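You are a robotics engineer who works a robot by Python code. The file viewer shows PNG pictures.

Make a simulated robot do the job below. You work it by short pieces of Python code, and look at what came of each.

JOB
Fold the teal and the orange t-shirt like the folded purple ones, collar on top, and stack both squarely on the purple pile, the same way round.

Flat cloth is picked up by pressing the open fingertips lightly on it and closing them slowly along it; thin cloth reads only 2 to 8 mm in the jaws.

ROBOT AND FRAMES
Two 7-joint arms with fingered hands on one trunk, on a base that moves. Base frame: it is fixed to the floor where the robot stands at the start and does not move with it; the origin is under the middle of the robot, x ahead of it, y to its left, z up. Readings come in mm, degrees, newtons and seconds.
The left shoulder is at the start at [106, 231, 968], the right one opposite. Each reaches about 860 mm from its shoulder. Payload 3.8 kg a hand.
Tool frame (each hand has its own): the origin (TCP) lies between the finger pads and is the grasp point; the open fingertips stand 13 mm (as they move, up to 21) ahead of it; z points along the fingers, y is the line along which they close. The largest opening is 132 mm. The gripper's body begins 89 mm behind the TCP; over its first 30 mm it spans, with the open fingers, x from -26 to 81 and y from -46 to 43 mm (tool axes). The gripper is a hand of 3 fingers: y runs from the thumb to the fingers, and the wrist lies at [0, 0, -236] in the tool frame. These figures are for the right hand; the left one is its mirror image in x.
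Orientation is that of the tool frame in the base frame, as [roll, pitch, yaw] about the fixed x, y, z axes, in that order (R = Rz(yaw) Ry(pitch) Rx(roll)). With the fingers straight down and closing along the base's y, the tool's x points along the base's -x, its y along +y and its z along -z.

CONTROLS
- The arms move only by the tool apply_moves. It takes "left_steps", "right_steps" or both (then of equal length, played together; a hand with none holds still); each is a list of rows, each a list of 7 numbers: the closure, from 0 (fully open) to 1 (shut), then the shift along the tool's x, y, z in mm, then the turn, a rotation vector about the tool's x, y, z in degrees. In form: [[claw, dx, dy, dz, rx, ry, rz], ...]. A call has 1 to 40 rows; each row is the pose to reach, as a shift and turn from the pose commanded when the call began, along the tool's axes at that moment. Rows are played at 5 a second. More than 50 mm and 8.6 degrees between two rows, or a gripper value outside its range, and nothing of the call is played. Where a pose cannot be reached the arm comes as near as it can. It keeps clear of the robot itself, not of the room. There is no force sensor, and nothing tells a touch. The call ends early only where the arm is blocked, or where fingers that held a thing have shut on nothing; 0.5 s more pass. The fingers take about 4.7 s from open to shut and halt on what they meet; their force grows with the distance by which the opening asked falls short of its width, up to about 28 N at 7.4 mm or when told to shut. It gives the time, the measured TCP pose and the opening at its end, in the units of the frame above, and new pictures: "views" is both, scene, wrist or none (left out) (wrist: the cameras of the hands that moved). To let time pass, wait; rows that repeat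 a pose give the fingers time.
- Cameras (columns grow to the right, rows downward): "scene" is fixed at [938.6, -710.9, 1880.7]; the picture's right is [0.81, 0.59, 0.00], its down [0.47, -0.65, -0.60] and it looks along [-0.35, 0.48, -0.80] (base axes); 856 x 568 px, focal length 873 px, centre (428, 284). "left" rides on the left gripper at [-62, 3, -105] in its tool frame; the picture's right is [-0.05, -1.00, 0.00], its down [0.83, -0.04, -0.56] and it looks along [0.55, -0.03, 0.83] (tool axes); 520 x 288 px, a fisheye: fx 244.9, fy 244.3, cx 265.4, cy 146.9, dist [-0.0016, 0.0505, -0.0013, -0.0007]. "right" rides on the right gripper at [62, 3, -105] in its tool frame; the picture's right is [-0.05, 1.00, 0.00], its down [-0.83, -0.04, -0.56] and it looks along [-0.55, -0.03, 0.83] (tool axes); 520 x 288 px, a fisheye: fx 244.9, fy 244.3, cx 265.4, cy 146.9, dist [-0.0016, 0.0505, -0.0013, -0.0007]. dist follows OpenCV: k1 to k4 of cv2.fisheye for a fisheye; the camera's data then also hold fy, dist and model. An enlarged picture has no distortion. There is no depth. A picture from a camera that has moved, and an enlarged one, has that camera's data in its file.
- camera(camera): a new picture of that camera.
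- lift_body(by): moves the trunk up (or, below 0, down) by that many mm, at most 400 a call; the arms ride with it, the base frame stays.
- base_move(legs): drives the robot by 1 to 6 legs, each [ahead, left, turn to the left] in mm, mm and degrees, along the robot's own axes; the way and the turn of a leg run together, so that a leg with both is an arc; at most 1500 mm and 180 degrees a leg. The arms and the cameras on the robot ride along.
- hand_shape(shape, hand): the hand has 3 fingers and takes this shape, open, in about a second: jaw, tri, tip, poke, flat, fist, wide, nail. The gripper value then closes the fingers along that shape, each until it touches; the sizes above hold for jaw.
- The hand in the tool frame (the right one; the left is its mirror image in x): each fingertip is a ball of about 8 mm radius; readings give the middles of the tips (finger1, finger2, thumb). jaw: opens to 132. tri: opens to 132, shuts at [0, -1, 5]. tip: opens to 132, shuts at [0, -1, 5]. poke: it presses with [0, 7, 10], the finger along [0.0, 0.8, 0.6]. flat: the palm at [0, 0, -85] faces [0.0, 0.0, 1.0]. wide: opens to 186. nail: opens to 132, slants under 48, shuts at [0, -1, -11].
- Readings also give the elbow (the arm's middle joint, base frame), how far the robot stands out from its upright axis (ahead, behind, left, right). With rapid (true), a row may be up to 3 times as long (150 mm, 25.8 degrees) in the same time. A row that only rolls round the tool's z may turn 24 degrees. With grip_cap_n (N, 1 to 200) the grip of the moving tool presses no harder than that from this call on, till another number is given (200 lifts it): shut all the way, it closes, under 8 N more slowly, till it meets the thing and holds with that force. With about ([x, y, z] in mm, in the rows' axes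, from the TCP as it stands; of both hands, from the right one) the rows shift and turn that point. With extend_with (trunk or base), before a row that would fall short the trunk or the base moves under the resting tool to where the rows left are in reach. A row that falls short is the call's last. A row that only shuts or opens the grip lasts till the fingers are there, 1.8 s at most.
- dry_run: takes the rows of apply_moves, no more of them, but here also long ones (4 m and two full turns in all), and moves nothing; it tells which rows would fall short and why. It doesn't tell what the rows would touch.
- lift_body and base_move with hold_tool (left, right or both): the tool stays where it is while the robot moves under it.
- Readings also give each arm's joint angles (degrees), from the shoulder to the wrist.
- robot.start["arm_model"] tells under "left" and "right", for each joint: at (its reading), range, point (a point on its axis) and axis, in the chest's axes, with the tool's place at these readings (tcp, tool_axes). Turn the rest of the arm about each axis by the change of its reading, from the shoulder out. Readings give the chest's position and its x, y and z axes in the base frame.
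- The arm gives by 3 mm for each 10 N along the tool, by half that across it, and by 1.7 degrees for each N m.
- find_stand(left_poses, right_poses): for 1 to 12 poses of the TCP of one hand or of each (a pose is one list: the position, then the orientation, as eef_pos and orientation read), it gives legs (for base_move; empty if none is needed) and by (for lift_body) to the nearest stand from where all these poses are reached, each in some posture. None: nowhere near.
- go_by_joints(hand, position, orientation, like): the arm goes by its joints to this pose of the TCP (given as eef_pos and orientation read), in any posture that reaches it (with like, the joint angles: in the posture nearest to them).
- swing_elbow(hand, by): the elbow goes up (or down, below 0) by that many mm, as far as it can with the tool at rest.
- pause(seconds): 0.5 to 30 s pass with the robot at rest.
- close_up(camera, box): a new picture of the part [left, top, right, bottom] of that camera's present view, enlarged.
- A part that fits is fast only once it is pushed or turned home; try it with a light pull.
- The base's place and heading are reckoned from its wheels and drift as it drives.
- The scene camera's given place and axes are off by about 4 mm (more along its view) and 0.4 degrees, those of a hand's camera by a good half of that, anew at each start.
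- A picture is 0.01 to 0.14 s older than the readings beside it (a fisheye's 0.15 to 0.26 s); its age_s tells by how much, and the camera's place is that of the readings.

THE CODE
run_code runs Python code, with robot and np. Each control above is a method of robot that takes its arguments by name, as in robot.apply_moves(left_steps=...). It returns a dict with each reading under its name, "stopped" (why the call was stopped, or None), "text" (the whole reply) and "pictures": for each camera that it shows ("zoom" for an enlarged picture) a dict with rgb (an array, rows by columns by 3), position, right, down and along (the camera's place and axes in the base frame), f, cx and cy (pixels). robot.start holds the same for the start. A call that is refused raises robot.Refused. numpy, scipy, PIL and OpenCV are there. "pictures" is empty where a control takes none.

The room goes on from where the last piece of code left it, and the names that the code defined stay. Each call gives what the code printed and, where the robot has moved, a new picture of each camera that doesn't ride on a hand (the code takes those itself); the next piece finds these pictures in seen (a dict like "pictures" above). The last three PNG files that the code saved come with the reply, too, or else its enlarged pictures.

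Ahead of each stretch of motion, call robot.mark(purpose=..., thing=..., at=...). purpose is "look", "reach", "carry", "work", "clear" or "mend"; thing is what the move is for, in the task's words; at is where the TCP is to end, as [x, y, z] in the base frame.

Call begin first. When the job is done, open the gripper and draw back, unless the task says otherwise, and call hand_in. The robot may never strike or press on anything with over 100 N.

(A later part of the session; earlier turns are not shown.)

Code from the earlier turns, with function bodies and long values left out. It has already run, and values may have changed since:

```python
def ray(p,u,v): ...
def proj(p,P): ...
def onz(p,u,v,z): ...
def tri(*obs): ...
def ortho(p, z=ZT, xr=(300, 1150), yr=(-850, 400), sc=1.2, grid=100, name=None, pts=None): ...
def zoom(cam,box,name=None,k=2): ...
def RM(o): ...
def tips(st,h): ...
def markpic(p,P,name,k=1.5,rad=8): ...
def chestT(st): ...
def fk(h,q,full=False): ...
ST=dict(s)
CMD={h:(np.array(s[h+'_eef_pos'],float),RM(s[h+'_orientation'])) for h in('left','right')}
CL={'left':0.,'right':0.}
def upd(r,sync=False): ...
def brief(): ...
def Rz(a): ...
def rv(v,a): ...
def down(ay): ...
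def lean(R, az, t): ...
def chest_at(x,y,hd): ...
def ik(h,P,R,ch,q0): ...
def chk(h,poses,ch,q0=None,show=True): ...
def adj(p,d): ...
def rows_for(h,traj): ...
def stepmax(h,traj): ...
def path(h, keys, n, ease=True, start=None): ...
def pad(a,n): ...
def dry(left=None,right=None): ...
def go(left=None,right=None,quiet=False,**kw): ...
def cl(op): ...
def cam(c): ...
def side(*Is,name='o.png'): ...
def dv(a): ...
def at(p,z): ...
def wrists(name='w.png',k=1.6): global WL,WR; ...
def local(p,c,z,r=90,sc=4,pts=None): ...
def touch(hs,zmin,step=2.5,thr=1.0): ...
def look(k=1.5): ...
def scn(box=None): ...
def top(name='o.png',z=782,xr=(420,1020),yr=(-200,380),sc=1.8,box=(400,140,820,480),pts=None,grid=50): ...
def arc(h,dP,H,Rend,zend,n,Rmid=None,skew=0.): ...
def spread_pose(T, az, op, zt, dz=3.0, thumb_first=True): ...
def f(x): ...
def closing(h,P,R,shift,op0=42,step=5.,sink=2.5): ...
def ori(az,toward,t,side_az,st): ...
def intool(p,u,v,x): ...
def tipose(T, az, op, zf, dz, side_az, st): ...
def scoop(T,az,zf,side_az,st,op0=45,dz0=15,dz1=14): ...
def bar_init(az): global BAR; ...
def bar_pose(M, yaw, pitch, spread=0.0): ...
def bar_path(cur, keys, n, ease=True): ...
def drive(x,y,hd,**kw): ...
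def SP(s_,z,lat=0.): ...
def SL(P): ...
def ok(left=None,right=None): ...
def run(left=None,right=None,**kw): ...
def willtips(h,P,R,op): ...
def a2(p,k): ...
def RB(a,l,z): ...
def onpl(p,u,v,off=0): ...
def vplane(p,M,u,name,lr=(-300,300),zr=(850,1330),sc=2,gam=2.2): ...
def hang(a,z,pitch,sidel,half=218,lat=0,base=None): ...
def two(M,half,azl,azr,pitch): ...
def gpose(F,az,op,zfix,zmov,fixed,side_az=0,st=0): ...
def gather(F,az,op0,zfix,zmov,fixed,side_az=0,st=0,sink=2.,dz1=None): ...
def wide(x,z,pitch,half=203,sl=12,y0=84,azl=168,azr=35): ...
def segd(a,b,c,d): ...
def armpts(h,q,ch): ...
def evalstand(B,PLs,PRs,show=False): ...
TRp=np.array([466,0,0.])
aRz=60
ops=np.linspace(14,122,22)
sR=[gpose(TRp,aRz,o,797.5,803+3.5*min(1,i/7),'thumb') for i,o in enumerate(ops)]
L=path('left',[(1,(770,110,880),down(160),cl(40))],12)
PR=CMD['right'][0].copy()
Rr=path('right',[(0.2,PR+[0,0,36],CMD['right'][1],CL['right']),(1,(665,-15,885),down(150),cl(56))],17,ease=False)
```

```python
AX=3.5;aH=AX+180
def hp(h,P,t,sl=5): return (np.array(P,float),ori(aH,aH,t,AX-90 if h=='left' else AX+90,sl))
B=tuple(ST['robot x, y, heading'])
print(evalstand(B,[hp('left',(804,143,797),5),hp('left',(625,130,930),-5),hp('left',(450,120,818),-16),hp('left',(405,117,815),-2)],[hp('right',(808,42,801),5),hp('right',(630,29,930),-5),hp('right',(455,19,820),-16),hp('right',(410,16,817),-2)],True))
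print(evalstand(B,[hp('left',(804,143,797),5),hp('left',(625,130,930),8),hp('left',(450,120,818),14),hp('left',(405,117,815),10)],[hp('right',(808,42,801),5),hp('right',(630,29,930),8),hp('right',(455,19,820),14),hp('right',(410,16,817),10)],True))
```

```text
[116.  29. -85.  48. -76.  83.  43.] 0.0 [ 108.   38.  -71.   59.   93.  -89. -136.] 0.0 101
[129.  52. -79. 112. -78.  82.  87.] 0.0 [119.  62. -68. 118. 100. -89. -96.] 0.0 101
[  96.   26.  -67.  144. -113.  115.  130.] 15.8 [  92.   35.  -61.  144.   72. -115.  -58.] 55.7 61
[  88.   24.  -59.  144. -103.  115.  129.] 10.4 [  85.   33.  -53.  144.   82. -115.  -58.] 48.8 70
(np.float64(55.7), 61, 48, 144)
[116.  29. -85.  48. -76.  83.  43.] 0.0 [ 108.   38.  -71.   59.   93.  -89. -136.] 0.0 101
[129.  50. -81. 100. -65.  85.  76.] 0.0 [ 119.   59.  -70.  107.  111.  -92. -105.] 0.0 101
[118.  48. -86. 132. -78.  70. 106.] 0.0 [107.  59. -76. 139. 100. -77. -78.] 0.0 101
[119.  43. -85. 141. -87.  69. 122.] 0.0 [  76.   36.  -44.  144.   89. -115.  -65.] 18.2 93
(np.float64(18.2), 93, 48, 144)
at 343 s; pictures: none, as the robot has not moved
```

```python
L=path('left',[(0.65,(798,140,858),hp('left',(0,0,0),4)[1],cl(42)),(1,)+hp('left',(804,143,832),5)+(cl(42),)],10)
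Rr=path('right',[(0.65,(780,28,862),ori(174,aH,4,AX+90,5),cl(44)),(1,)+hp('right',(808,42,834),5)+(cl(42),)],10)
run(L,Rr)
wrists();side(local(WL,(800,130),787,pts=tips(ST,'left')),local(WR,(800,50),791,pts=tips(ST,'right')))
```

```text
left [803.7, 143.0, 831.9] err [-0.3  0.  -0.1] ori [175.2, -4.9, -86.4] open 40.7 q [118.1, 28.8, -82.6, 47.7, -76.2, 86.2, 42.8] tips [[-12.4, 28.1, 4.8], [12.0, 28.2, 5.6], [0.8, -29.7, 4.2]]
right [807.9, 41.5, 833.2] err [-0.1 -0.5 -0.8] ori [175.1, 5.0, -86.6] open 41.9 q [108.6, 38.5, -66.0, 59.2, 90.7, -93.4, -135.2] tips [[11.9, 30.2, 5.8], [-11.6, 28.3, 4.8], [0.5, -30.1, 3.5]]
t 345.8 stopped None base [180.2, 82.3, 3.8] chest [222.9, 83.5, 1065.6] [0.8838, 0.065, -0.4633]
at 346 s; pictures: scene, w.png, o.png
```

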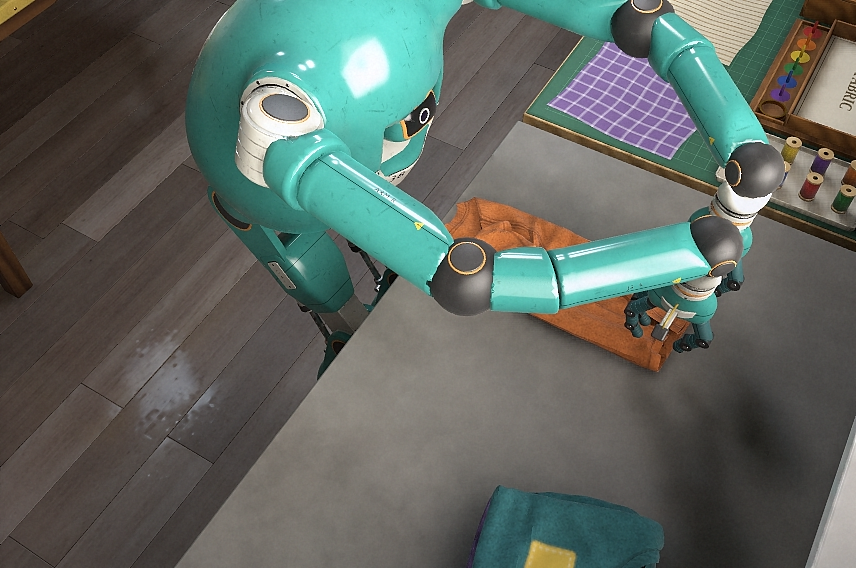

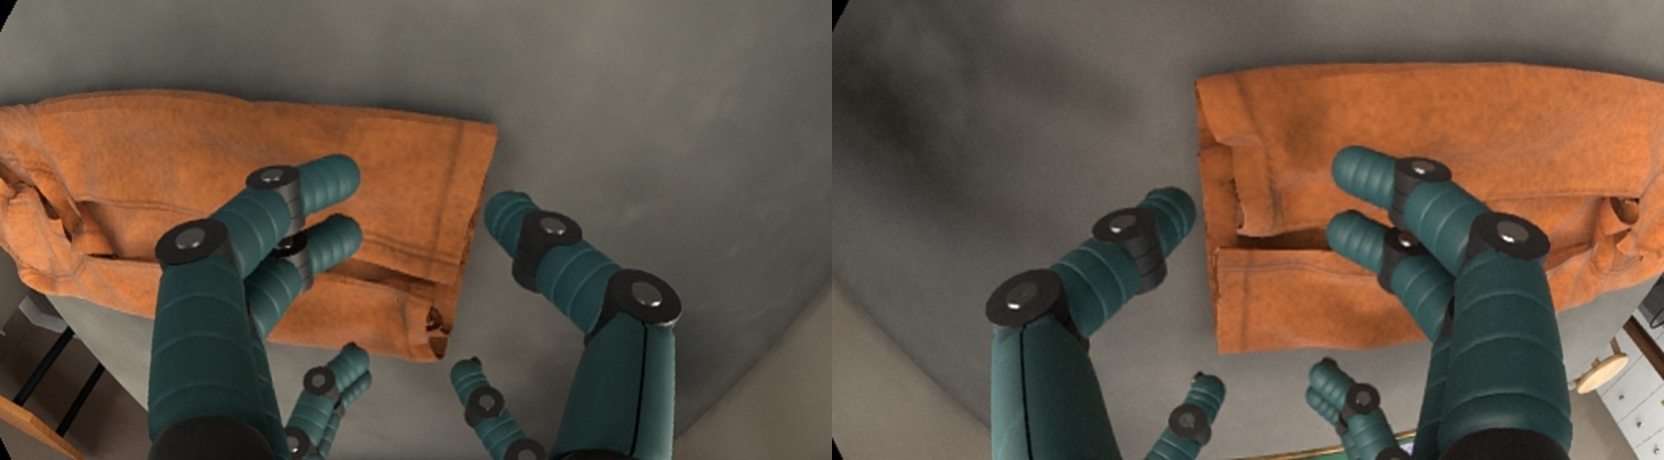

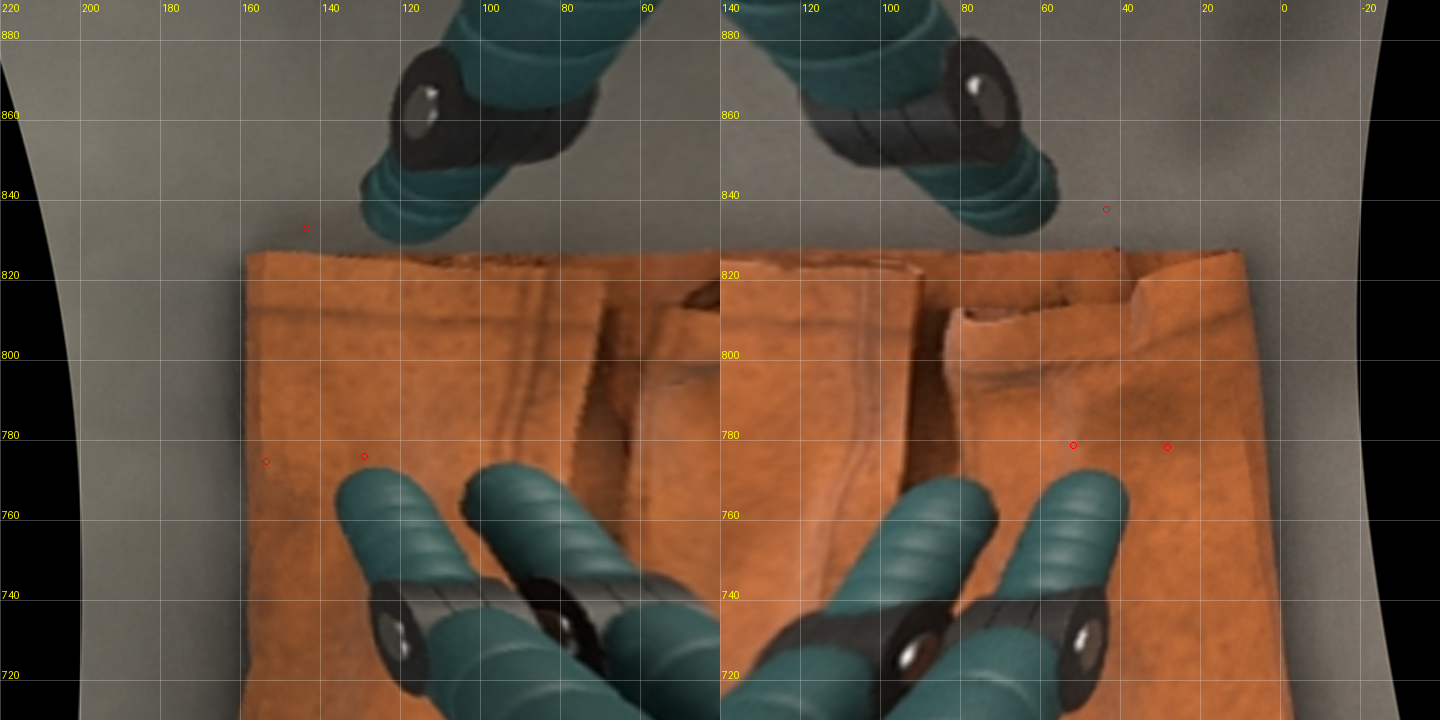

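```python
pL=gpose(np.array([778,131.5,0]),aH,42,794,787,'fingers',AX-90,5);pR=gpose(np.array([779.5,32.5,0]),aH,42,798,791,'fingers',AX+90,5)
print(willtips('left',pL[0],pL[1],42).round(1),willtips('right',pR[0],pR[1],42).round(1))
run(path('left',[(0.5,pL[0]+[0,1,20],pL[1],pL[2]),(1,)+pL],6),path('right',[(0.5,pR[0]+[0,1,20],pR[1],pR[2]),(1,)+pR],6))
print(tips(ST,'left').round(1),tips(ST,'right').round(1));look()
```

```text
[[778.7 119.6 795. ]
 [777.3 143.4 793. ]
 [836.3 134.5 787. ]] [[780.2  20.6 797. ]
 [778.8  44.4 799. ]
 [837.7  36.7 791. ]]
left [808.1, 133.4, 796.3] err [ 0.4 -0.   1.4] ori [172.4, -5.0, -86.6] open 40.9 q [115.8, 20.9, -82.9, 33.8, -75.6, 87.1, 35.7] tips [[-12.4, 28.1, 4.8], [12.0, 28.2, 5.6], [-0.3, -28.7, 3.1]]
right [809.4, 34.5, 801.3] err [0.1 0.3 2.4] ori [172.6, 5.0, -86.7] open 42.3 q [107.1, 36.6, -68.4, 54.0, 92.2, -91.8, -139.1] tips [[11.9, 30.2, 5.8], [-11.6, 28.3, 4.8], [0.5, -30.1, 3.5]]
t 347.4 stopped None base [180.2, 82.4, 3.8] chest [222.5, 83.6, 1065.7] [0.884, 0.0651, -0.4629]
[[778.9 144.  794.2]
 [780.2 119.6 795.5]
 [836.1 134.8 789.4]] [[779.4  21.1 798.4]
 [780.1  44.5 801.2]
 [838.7  36.3 793.9]]
at 347 s; pictures: scene, w.png
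```

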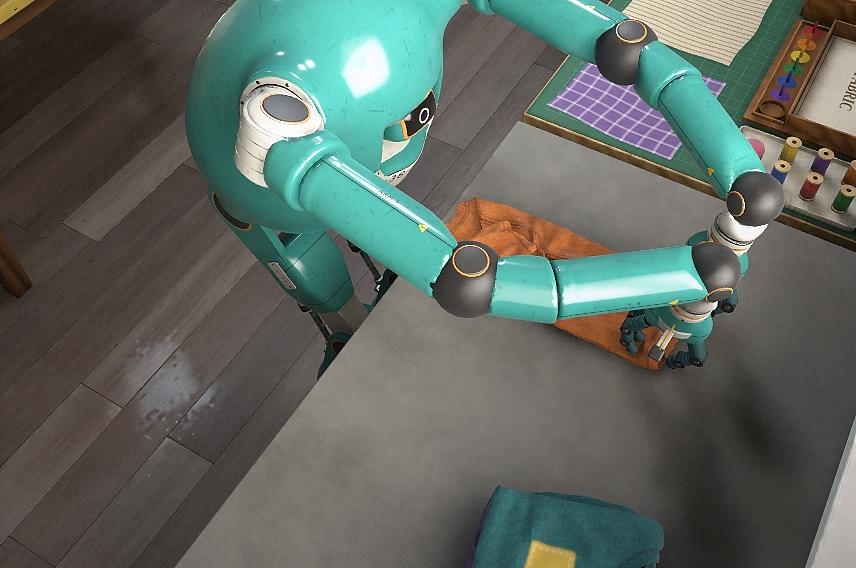

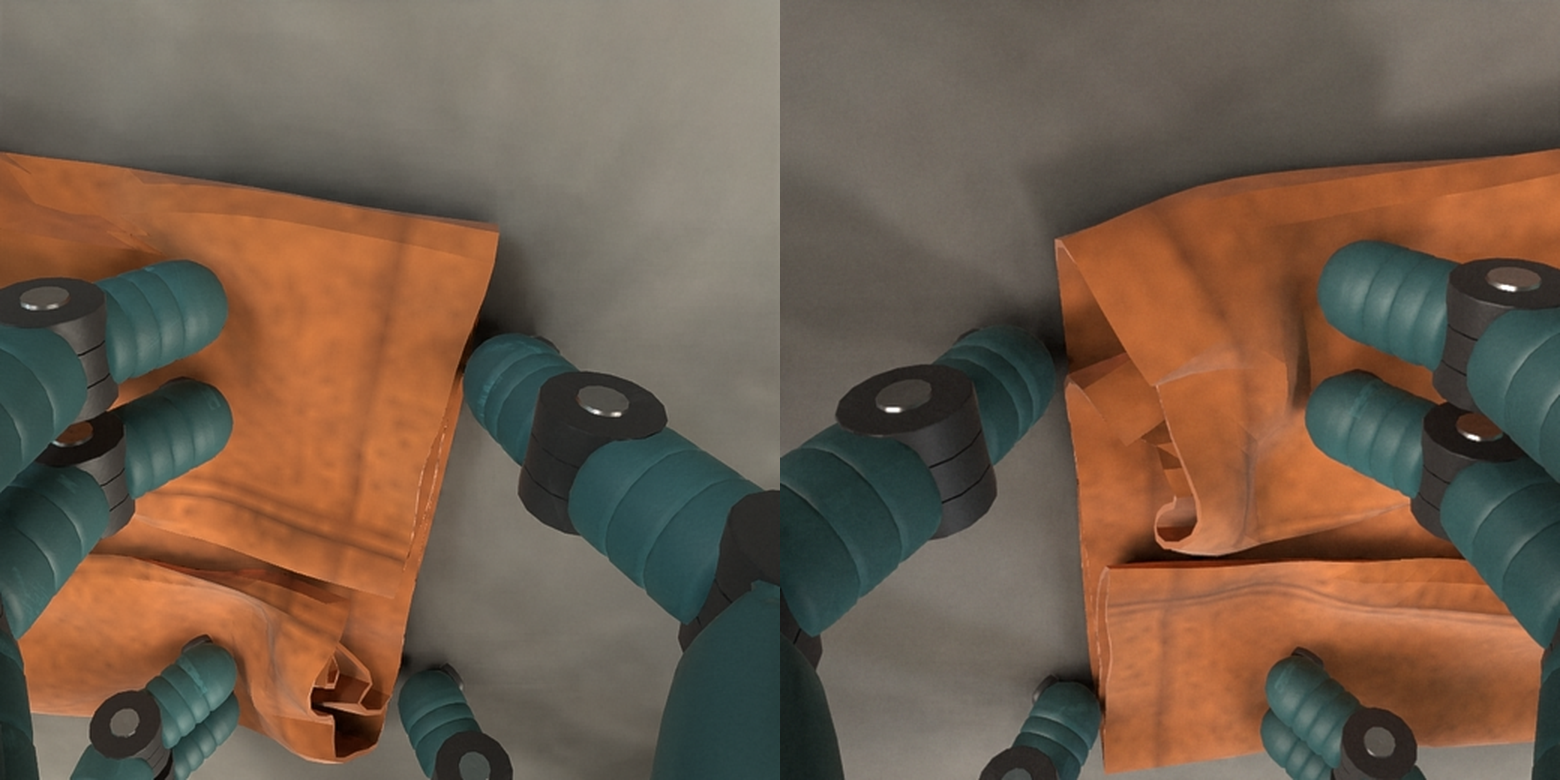

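```python
run(closing('left',pL[0]+[0,0,0.3],pL[1],dv(aH)*15,42,sink=2),closing('right',pR[0]+[0,0,0.8],pR[1],dv(aH)*15,42,sink=2))
look()
```

```text
left [792.8, 132.8, 794.1] err [0.  0.3 0.9] ori [172.2, -5.0, -86.5] open 7.8 q [115.0, 25.5, -83.0, 44.5, -75.9, 85.5, 41.5] tips [[-12.0, 8.1, 2.0], [12.4, 7.8, 3.0], [0.2, -4.4, 0.3]]
right [794.6, 33.1, 798.9] err [ 0.3 -0.2  1.2] ori [172.3, 5.0, -86.8] open 6.0 q [105.7, 39.0, -68.0, 60.3, 92.3, -91.7, -135.5] tips [[12.2, 5.4, 2.9], [-12.5, 8.2, 3.9], [0.7, -3.9, -0.1]]
t 349.8 stopped None base [180.2, 82.4, 3.8] chest [222.9, 83.5, 1065.6] [0.8838, 0.0651, -0.4633]
at 350 s; pictures: scene, w.png
```

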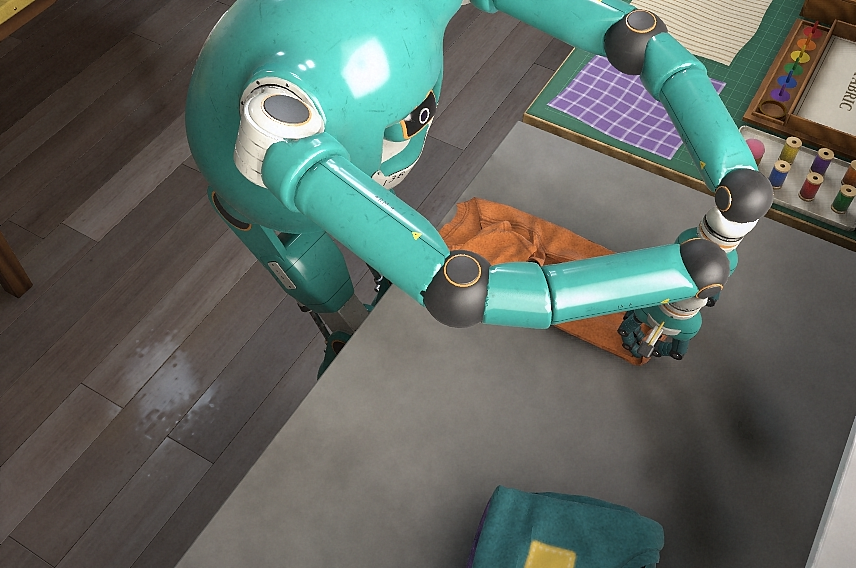

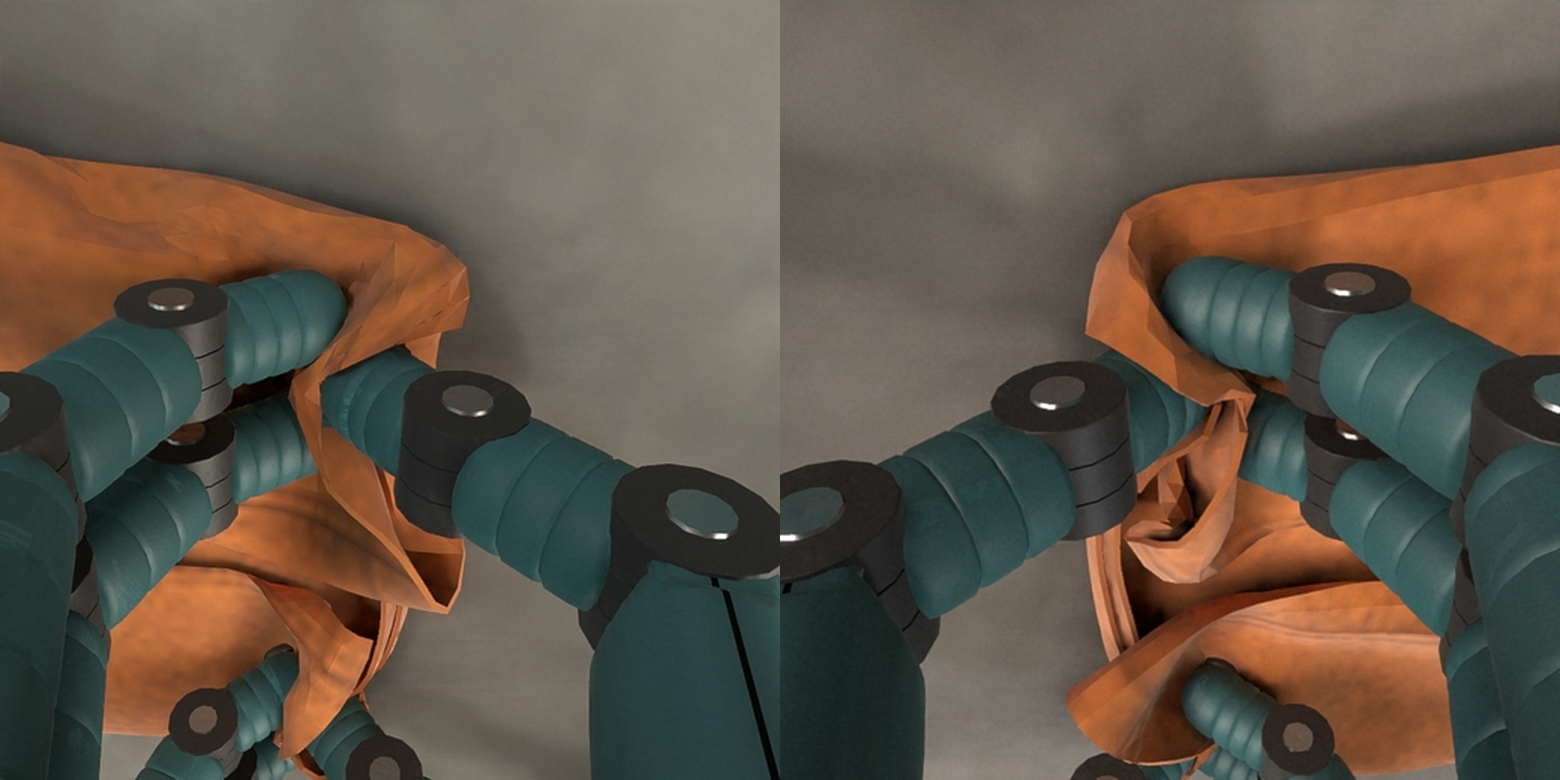

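```python
fd=184.8
aL=arc('left',dv(fd)*342,118,hp('left',(0,0,0),16)[1],824,26)
aR=arc('right',dv(fd)*342,118,hp('right',(0,0,0),16)[1],827,26)
print(ok(aL,aR))
robot.mark(purpose='work',thing='orange t-shirt (fold in half)',at=[float(v) for v in aR[-1][0]])
run(aL[:6],aR[:6])
look(1.3);zoom('scene',[560,230,760,400],'z1.png',1.4)
```

```text
True
left [753.2, 129.9, 866.9] err [-0.5  0.7  0.6] ori [170.5, -5.0, -86.4] open 7.8 q [120.0, 33.9, -80.4, 61.0, -72.4, 90.5, 51.9] tips [[-11.4, 7.4, 3.8], [12.4, 7.8, 3.0], [0.2, -4.4, 0.3]]
right [755.4, 29.7, 870.9] err [ 0.2 -0.3  0.4] ori [170.7, 5.1, -86.4] open 5.9 q [108.7, 45.3, -63.7, 73.1, 96.8, -99.1, -126.9] tips [[12.2, 5.4, 2.9], [-12.5, 8.2, 3.9], [0.7, -3.9, -0.1]]
t 351.7 stopped None base [180.2, 82.3, 3.8] chest [223.0, 83.5, 1065.5] [0.8837, 0.065, -0.4635]
at 352 s; pictures: scene, w.png, z1.png
```

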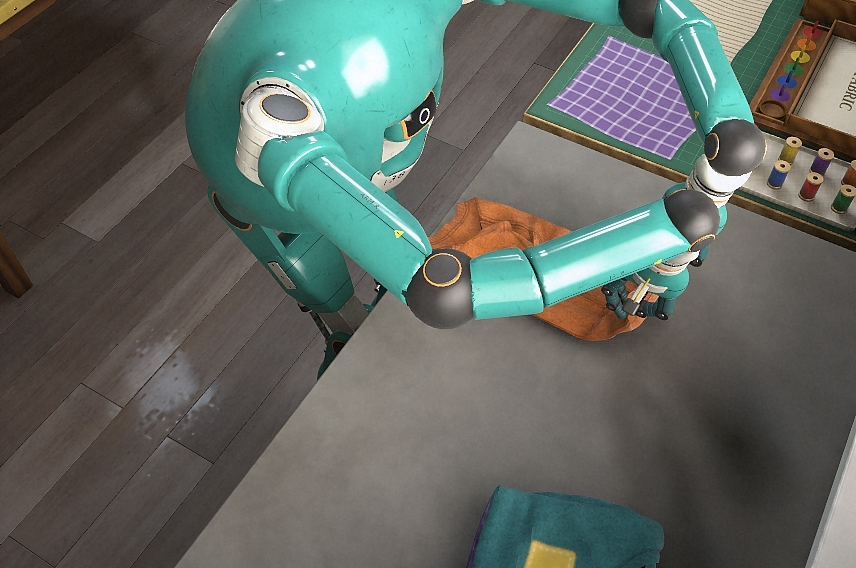

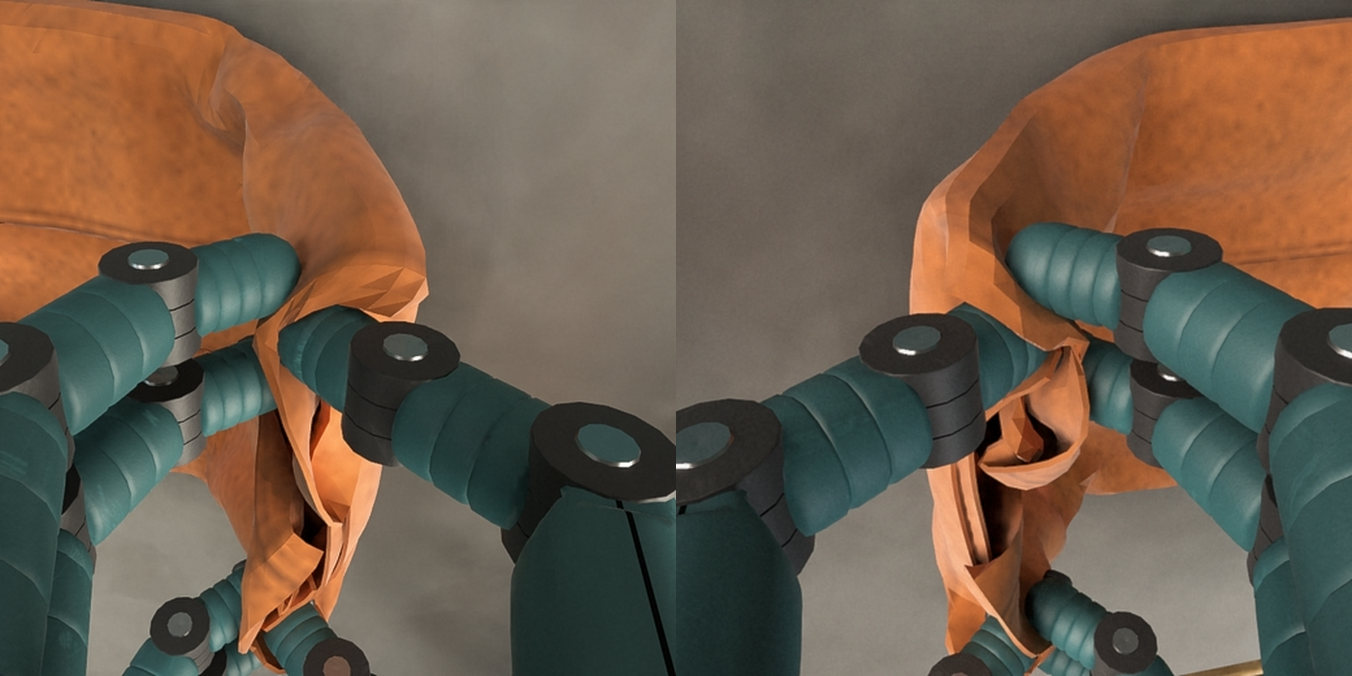

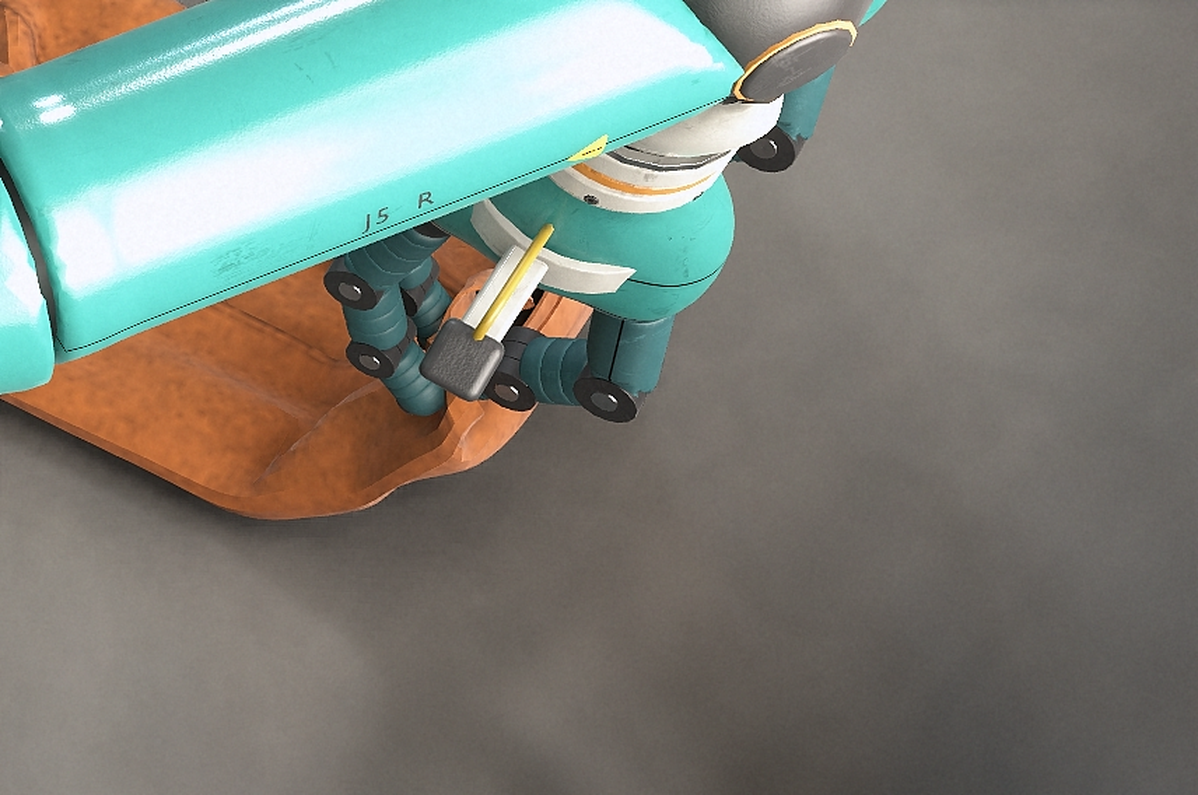

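```python
run(aL[6:24],aR[6:24])
wrists();p=top(xr=(340,760),yr=(-120,300),sc=2.4,box=(370,130,660,400))
side(ortho(WL,790,(360,680),(20,220),2.8,grid=20),ortho(WR,793,(360,680),(-60,140),2.8,grid=20),name='o2.png')
```

```text
left [457.4, 104.1, 842.3] err [-0.8 -0.3  0.4] ori [164.6, -5.2, -86.3] open 7.8 q [118.1, 45.7, -81.2, 127.5, -73.7, 73.0, 103.2] tips [[-11.4, 7.4, 3.8], [12.4, 7.8, 3.0], [0.2, -4.4, 0.3]]
right [458.9, 5.4, 845.4] err [-0.9  0.2  0.4] ori [164.5, 5.3, -86.7] open 5.9 q [97.9, 60.2, -61.7, 138.9, 103.9, -87.0, -79.4] tips [[12.2, 5.4, 2.9], [-12.5, 8.2, 3.9], [0.7, -3.9, -0.1]]
t 355.8 stopped None base [180.2, 82.3, 3.8] chest [222.8, 83.5, 1066.0] [0.8842, 0.0652, -0.4625]
at 358 s; pictures: scene, w.png, o.png, o2.png
```

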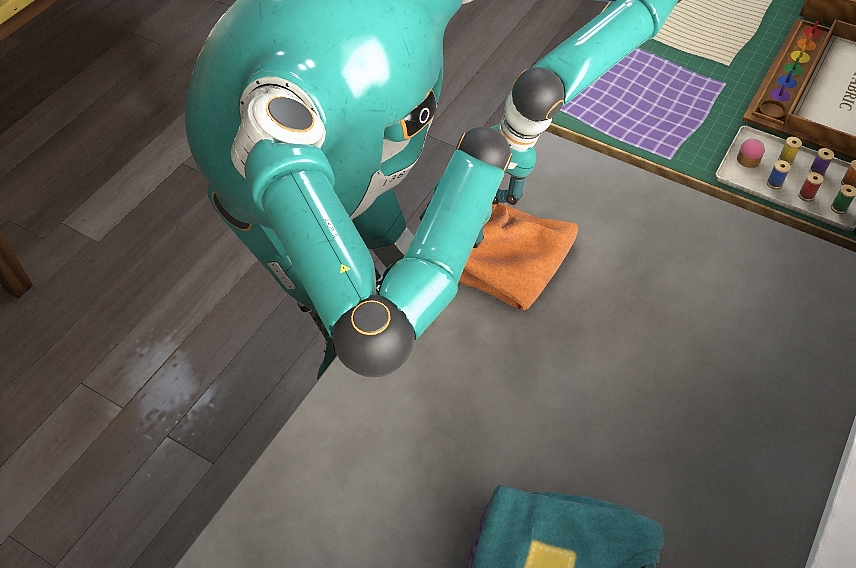

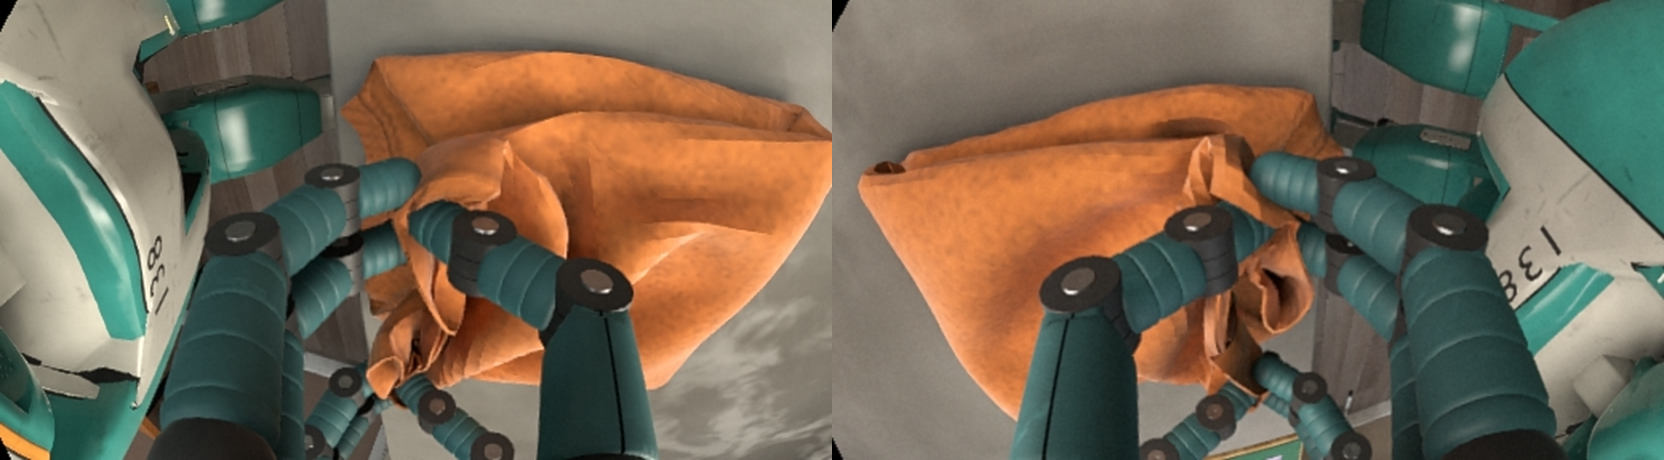

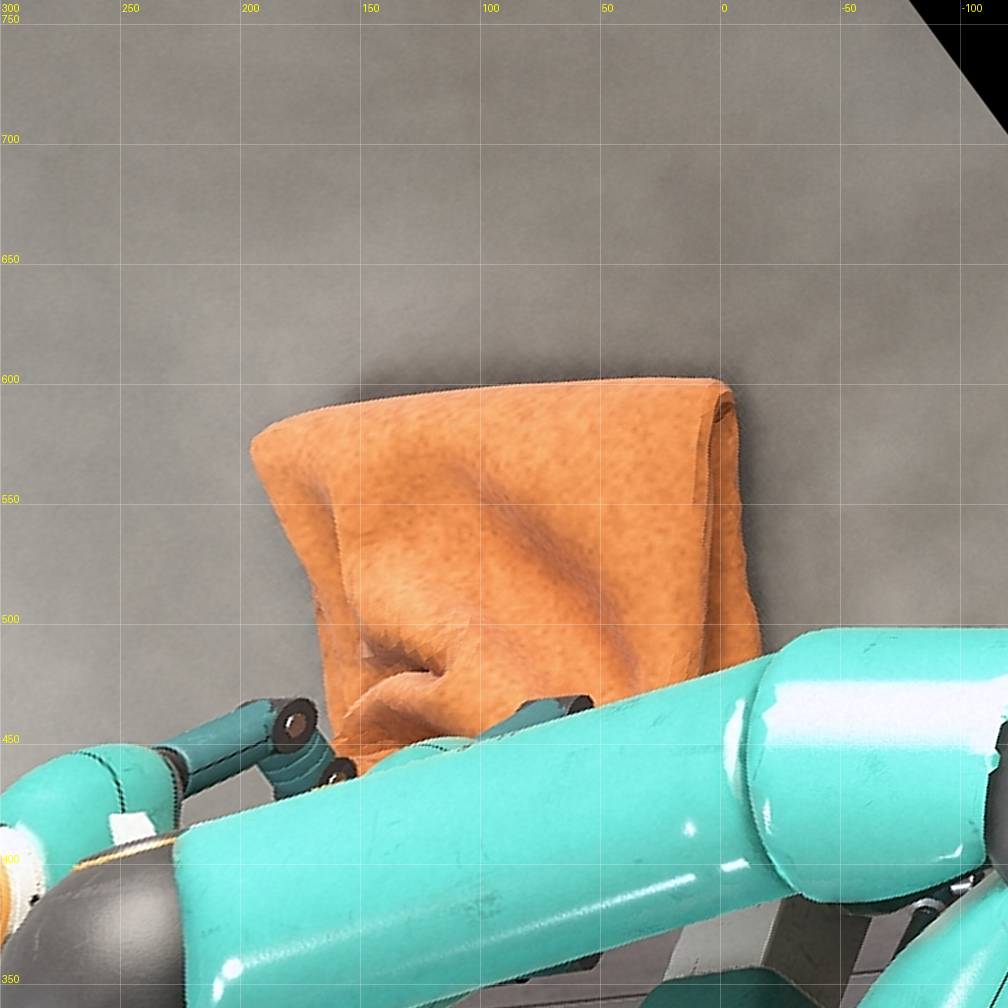

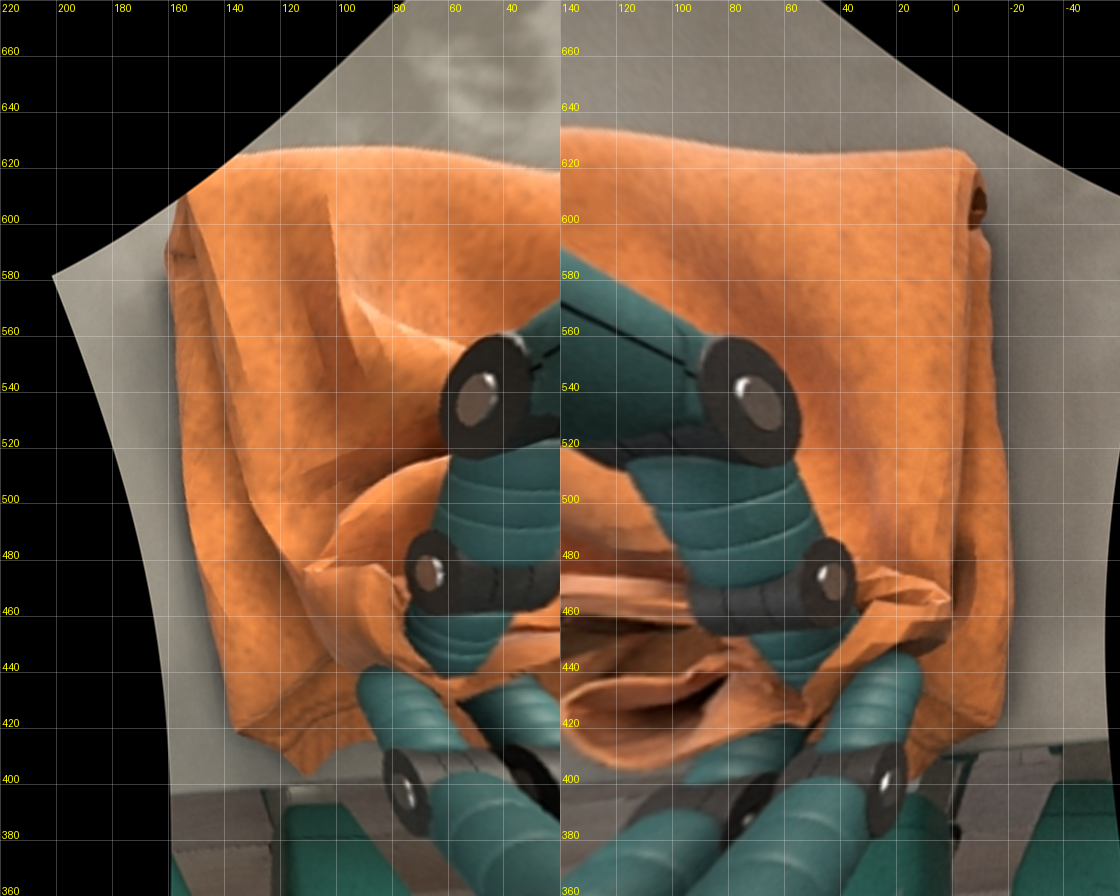

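```python
d=dv(fd)
PL=np.array([452,110,820.]);PR=np.array([453,11,824.])
L0=path('left',[(1,PL,hp('left',PL,16)[1],1)],3);R0=path('right',[(1,PR,hp('right',PR,16)[1],1)],3)
L=path('left',[(0.33,at(PL+d*12,818),hp('left',PL,16)[1],cl(22)),(0.72,at(PL+d*46,817),hp('left',PL,18)[1],cl(22)),(1,at(PL+d*22,874),hp('left',PL,16)[1],cl(26))],15,ease=False,start=(PL,L0[-1][1],cl(8)))
Rr=path('right',[(0.33,at(PR+d*12,822),hp('right',PR,16)[1],cl(22)),(0.72,at(PR+d*46,821),hp('right',PR,18)[1],cl(22)),(1,at(PR+d*22,877),hp('right',PR,16)[1],cl(26))],15,ease=False,start=(PR,R0[-1][1],cl(7)))
print(ok(L0+L,R0+Rr))
```

```text
True
at 362 s; pictures: scene
```

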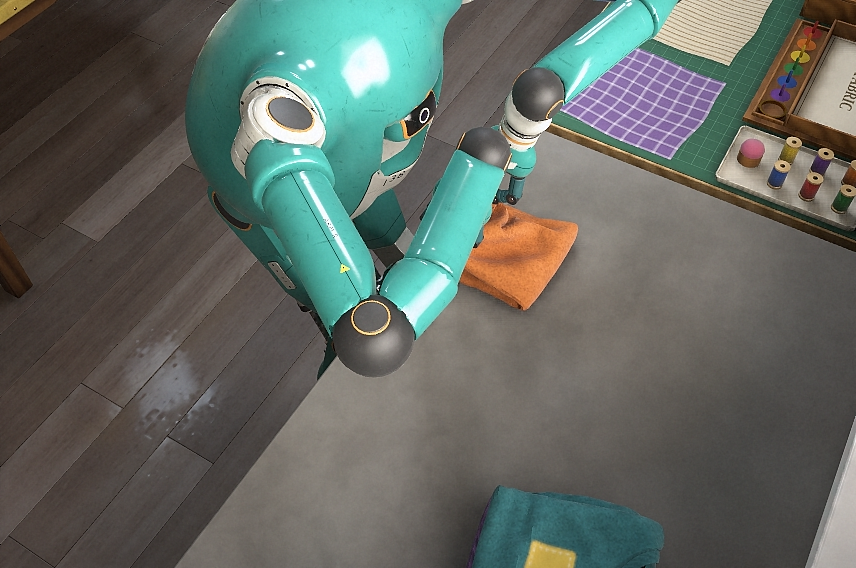

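```python
go(L0,R0,quiet=True)
robot.mark(purpose='clear',thing='orange t-shirt (hem)',at=[float(v) for v in Rr[-1][0]])
go(L,Rr)
wrists();p=top(xr=(340,760),yr=(-120,300),sc=2.4,box=(370,130,660,400))
side(ortho(WL,797,(360,680),(0,200),2.8,grid=20),ortho(WR,800,(360,680),(-60,140),2.8,grid=20),name='o2.png')
```

```text
left [430.0, 107.6, 874.7] err [-0.1 -0.6  0.7] ori [163.8, -5.2, -86.7] open 25.2 q [121.9, 46.9, -78.1, 131.9, -68.4, 73.2, 106.9] tips [[-12.0, 20.7, 6.0], [11.5, 21.1, 5.1], [0.9, -22.2, 5.1]]
right [431.3, 9.0, 877.4] err [ 0.2 -0.2  0.4] ori [164.0, 5.1, -86.7] open 25.1 q [169.7, 51.3, -134.6, 142.1, 140.8, -36.5, -110.7] tips [[12.1, 20.9, 4.7], [-12.0, 21.8, 6.0], [0.5, -22.3, 3.7]]
t 367.9 stopped None base [180.2, 82.4, 3.8] chest [222.9, 83.5, 1065.5] [0.8836, 0.065, -0.4636]
at 368 s; pictures: scene, w.png, o.png, o2.png
```

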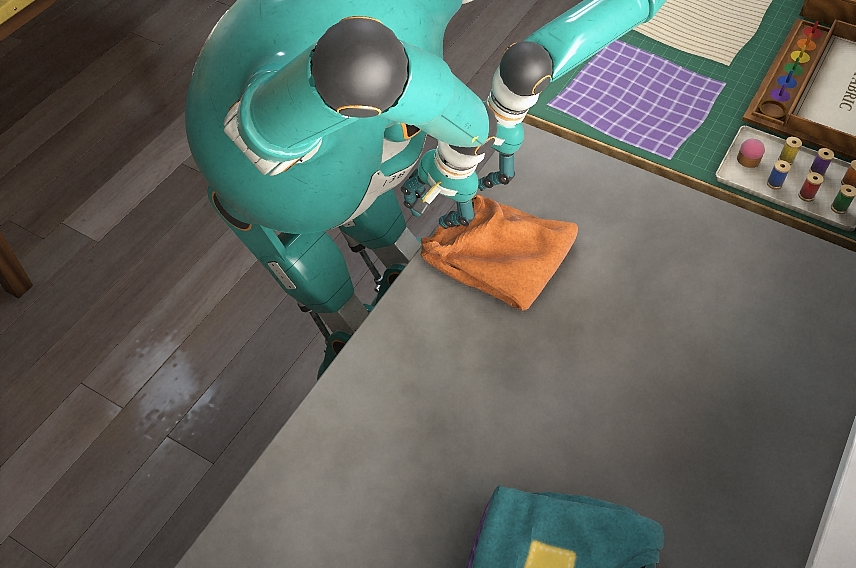

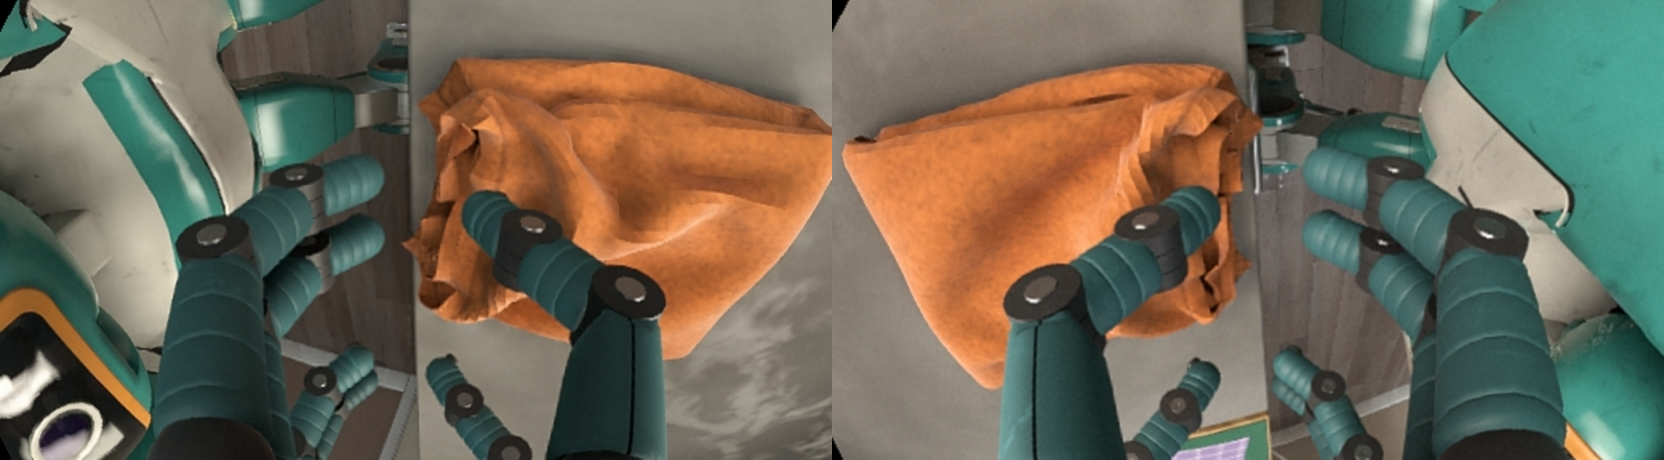

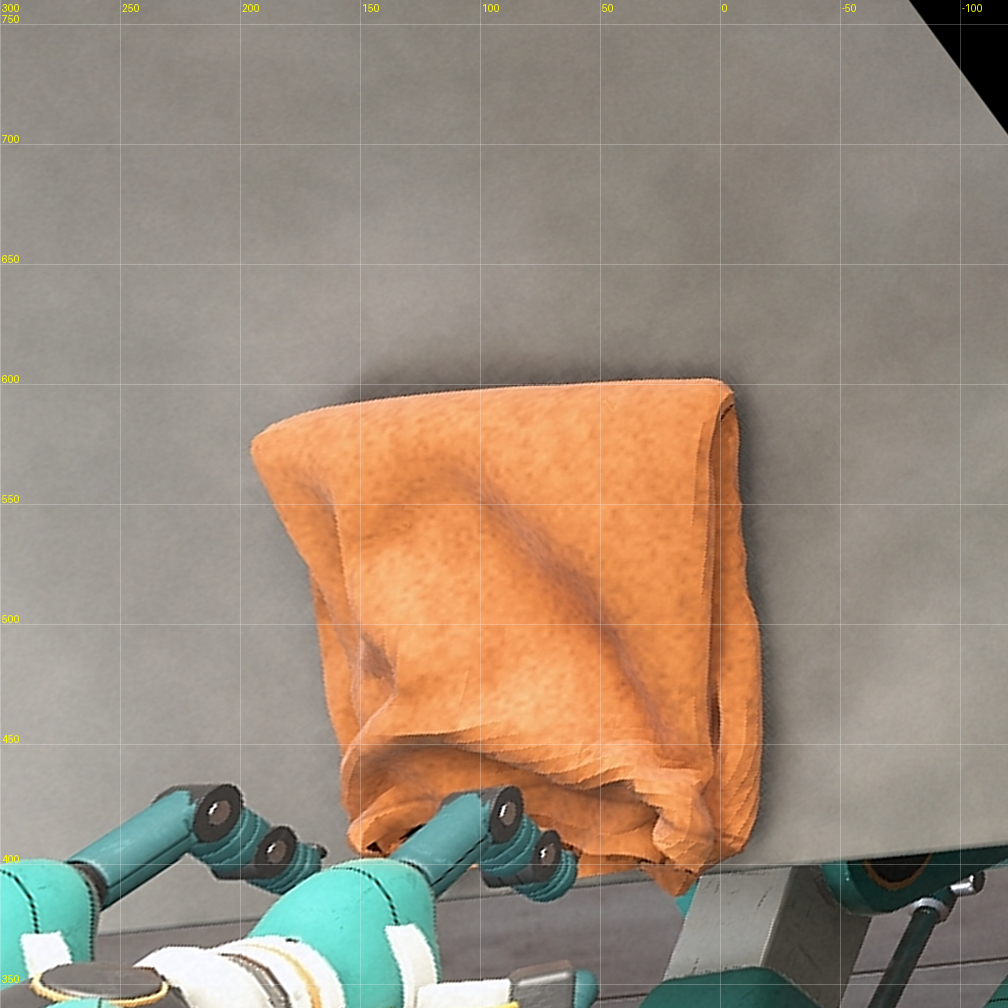

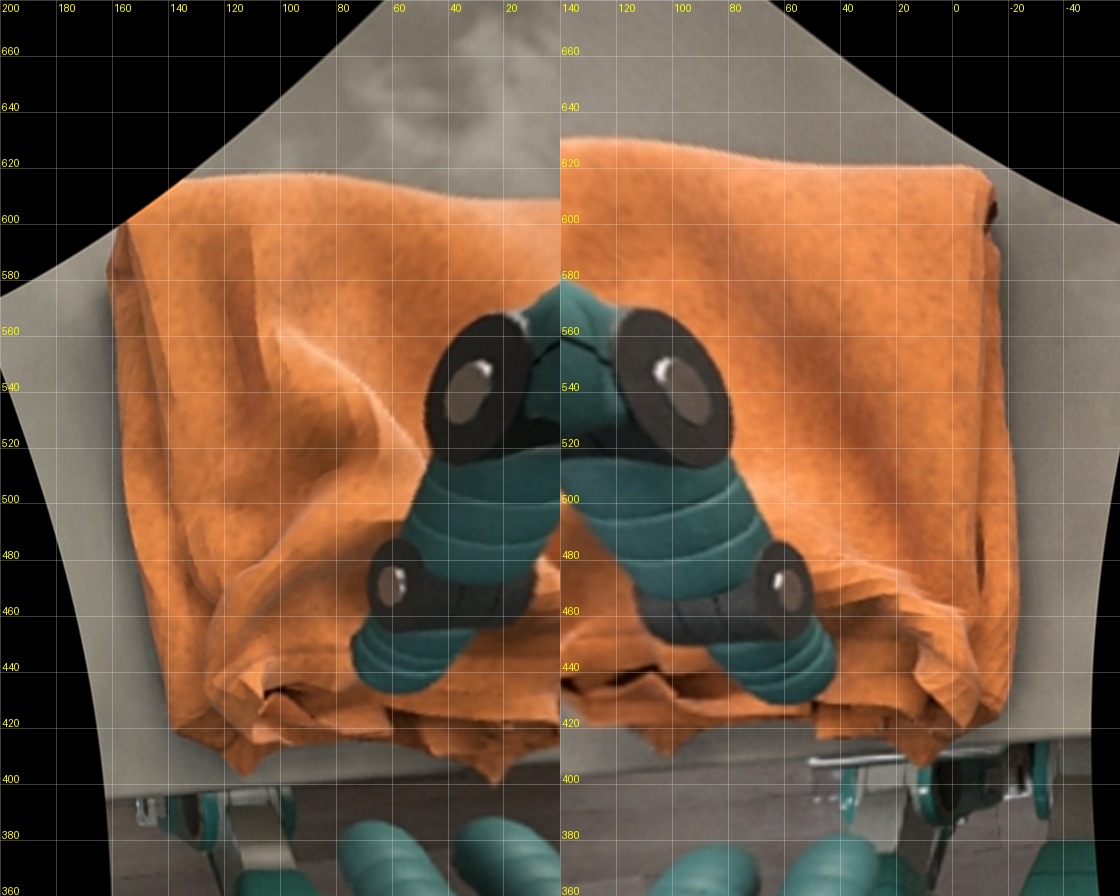

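```python
aLz=aRz=9.5
TL=np.array([556,140,0.]);TR=np.array([569,7,0.])
pL=tipose(TL,aLz,45,788.3,15,aLz-90,8);pR=tipose(TR,aRz,45,791.5,15,aRz+90,6)
print(pL[0],pR[0],'cam corners',(pL[0]+pL[1]@[-81,3,-92]).round(),(pR[0]+pR[1]@[81,3,-92]).round())
L=path('left',[(0.25,(490,140,888),ori(146,184,8,-86,6),cl(30)),(0.52,(560,170,890),ori(92,184,4,-86,7),cl(36)),(0.8,(584,160,872),ori(38,189,8,-84,8),cl(42)),(1,pL[0]+[2,1,42],pL[1],cl(45))],24,ease=False)
Rr=path('right',[(0.25,(500,-20,890),ori(146,184,8,94,6),cl(30)),(0.52,(572,-30,892),ori(92,184,4,94,6),cl(36)),(0.8,(596,-8,874),ori(38,189,8,96,6),cl(42)),(1,pR[0]+[2,-1,42],pR[1],cl(45))],24,ease=False)
print(stepmax('left',L),stepmax('right',Rr))
robot.mark(purpose='reach',thing='folded orange t-shirt (its fold)',at=[float(v) for v in pR[0]])
run(L,Rr)
wrists();side(local(WL,pL[0]+[-10,0,0],795,110,3.3,pts=tips(ST,'left')),local(WR,pR[0]+[-10,0,0],798,110,3.3,pts=tips(ST,'right')));zoom('scene',[400,160,660,360],'z1.png',1.5)
```

```text
[586.64894054 144.69087488 800.22621786] [599.52409074  12.43694787 803.41301402] cam corners [621.  82. 900.] [611.  87. 900.]
(np.float64(14.0), np.float64(8.4)) (np.float64(13.6), np.float64(8.4))
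left [588.7, 145.2, 842.1] err [ 0.1 -0.5 -0.1] ori [-167.0, 7.8, 99.5] open 44.5 q [104.0, 50.6, -66.0, 109.3, -78.8, 87.3, -94.2] tips [[-11.9, 29.5, 4.6], [12.1, 30.2, 5.1], [-0.5, -30.9, 4.0]]
right [601.4, 12.0, 845.7] err [-0.1  0.6  0.3] ori [-167.0, -5.9, 99.4] open 44.5 q [145.8, 55.7, -122.8, 111.3, 130.0, -57.6, 53.1] tips [[12.6, 29.8, 4.4], [-12.0, 29.9, 5.0], [0.1, -30.7, 4.1]]
t 373.1 stopped None base [180.2, 82.4, 3.8] chest [223.1, 83.4, 1065.0] [0.8832, 0.065, -0.4646]
at 373 s; pictures: scene, w.png, o.png, z1.png
```

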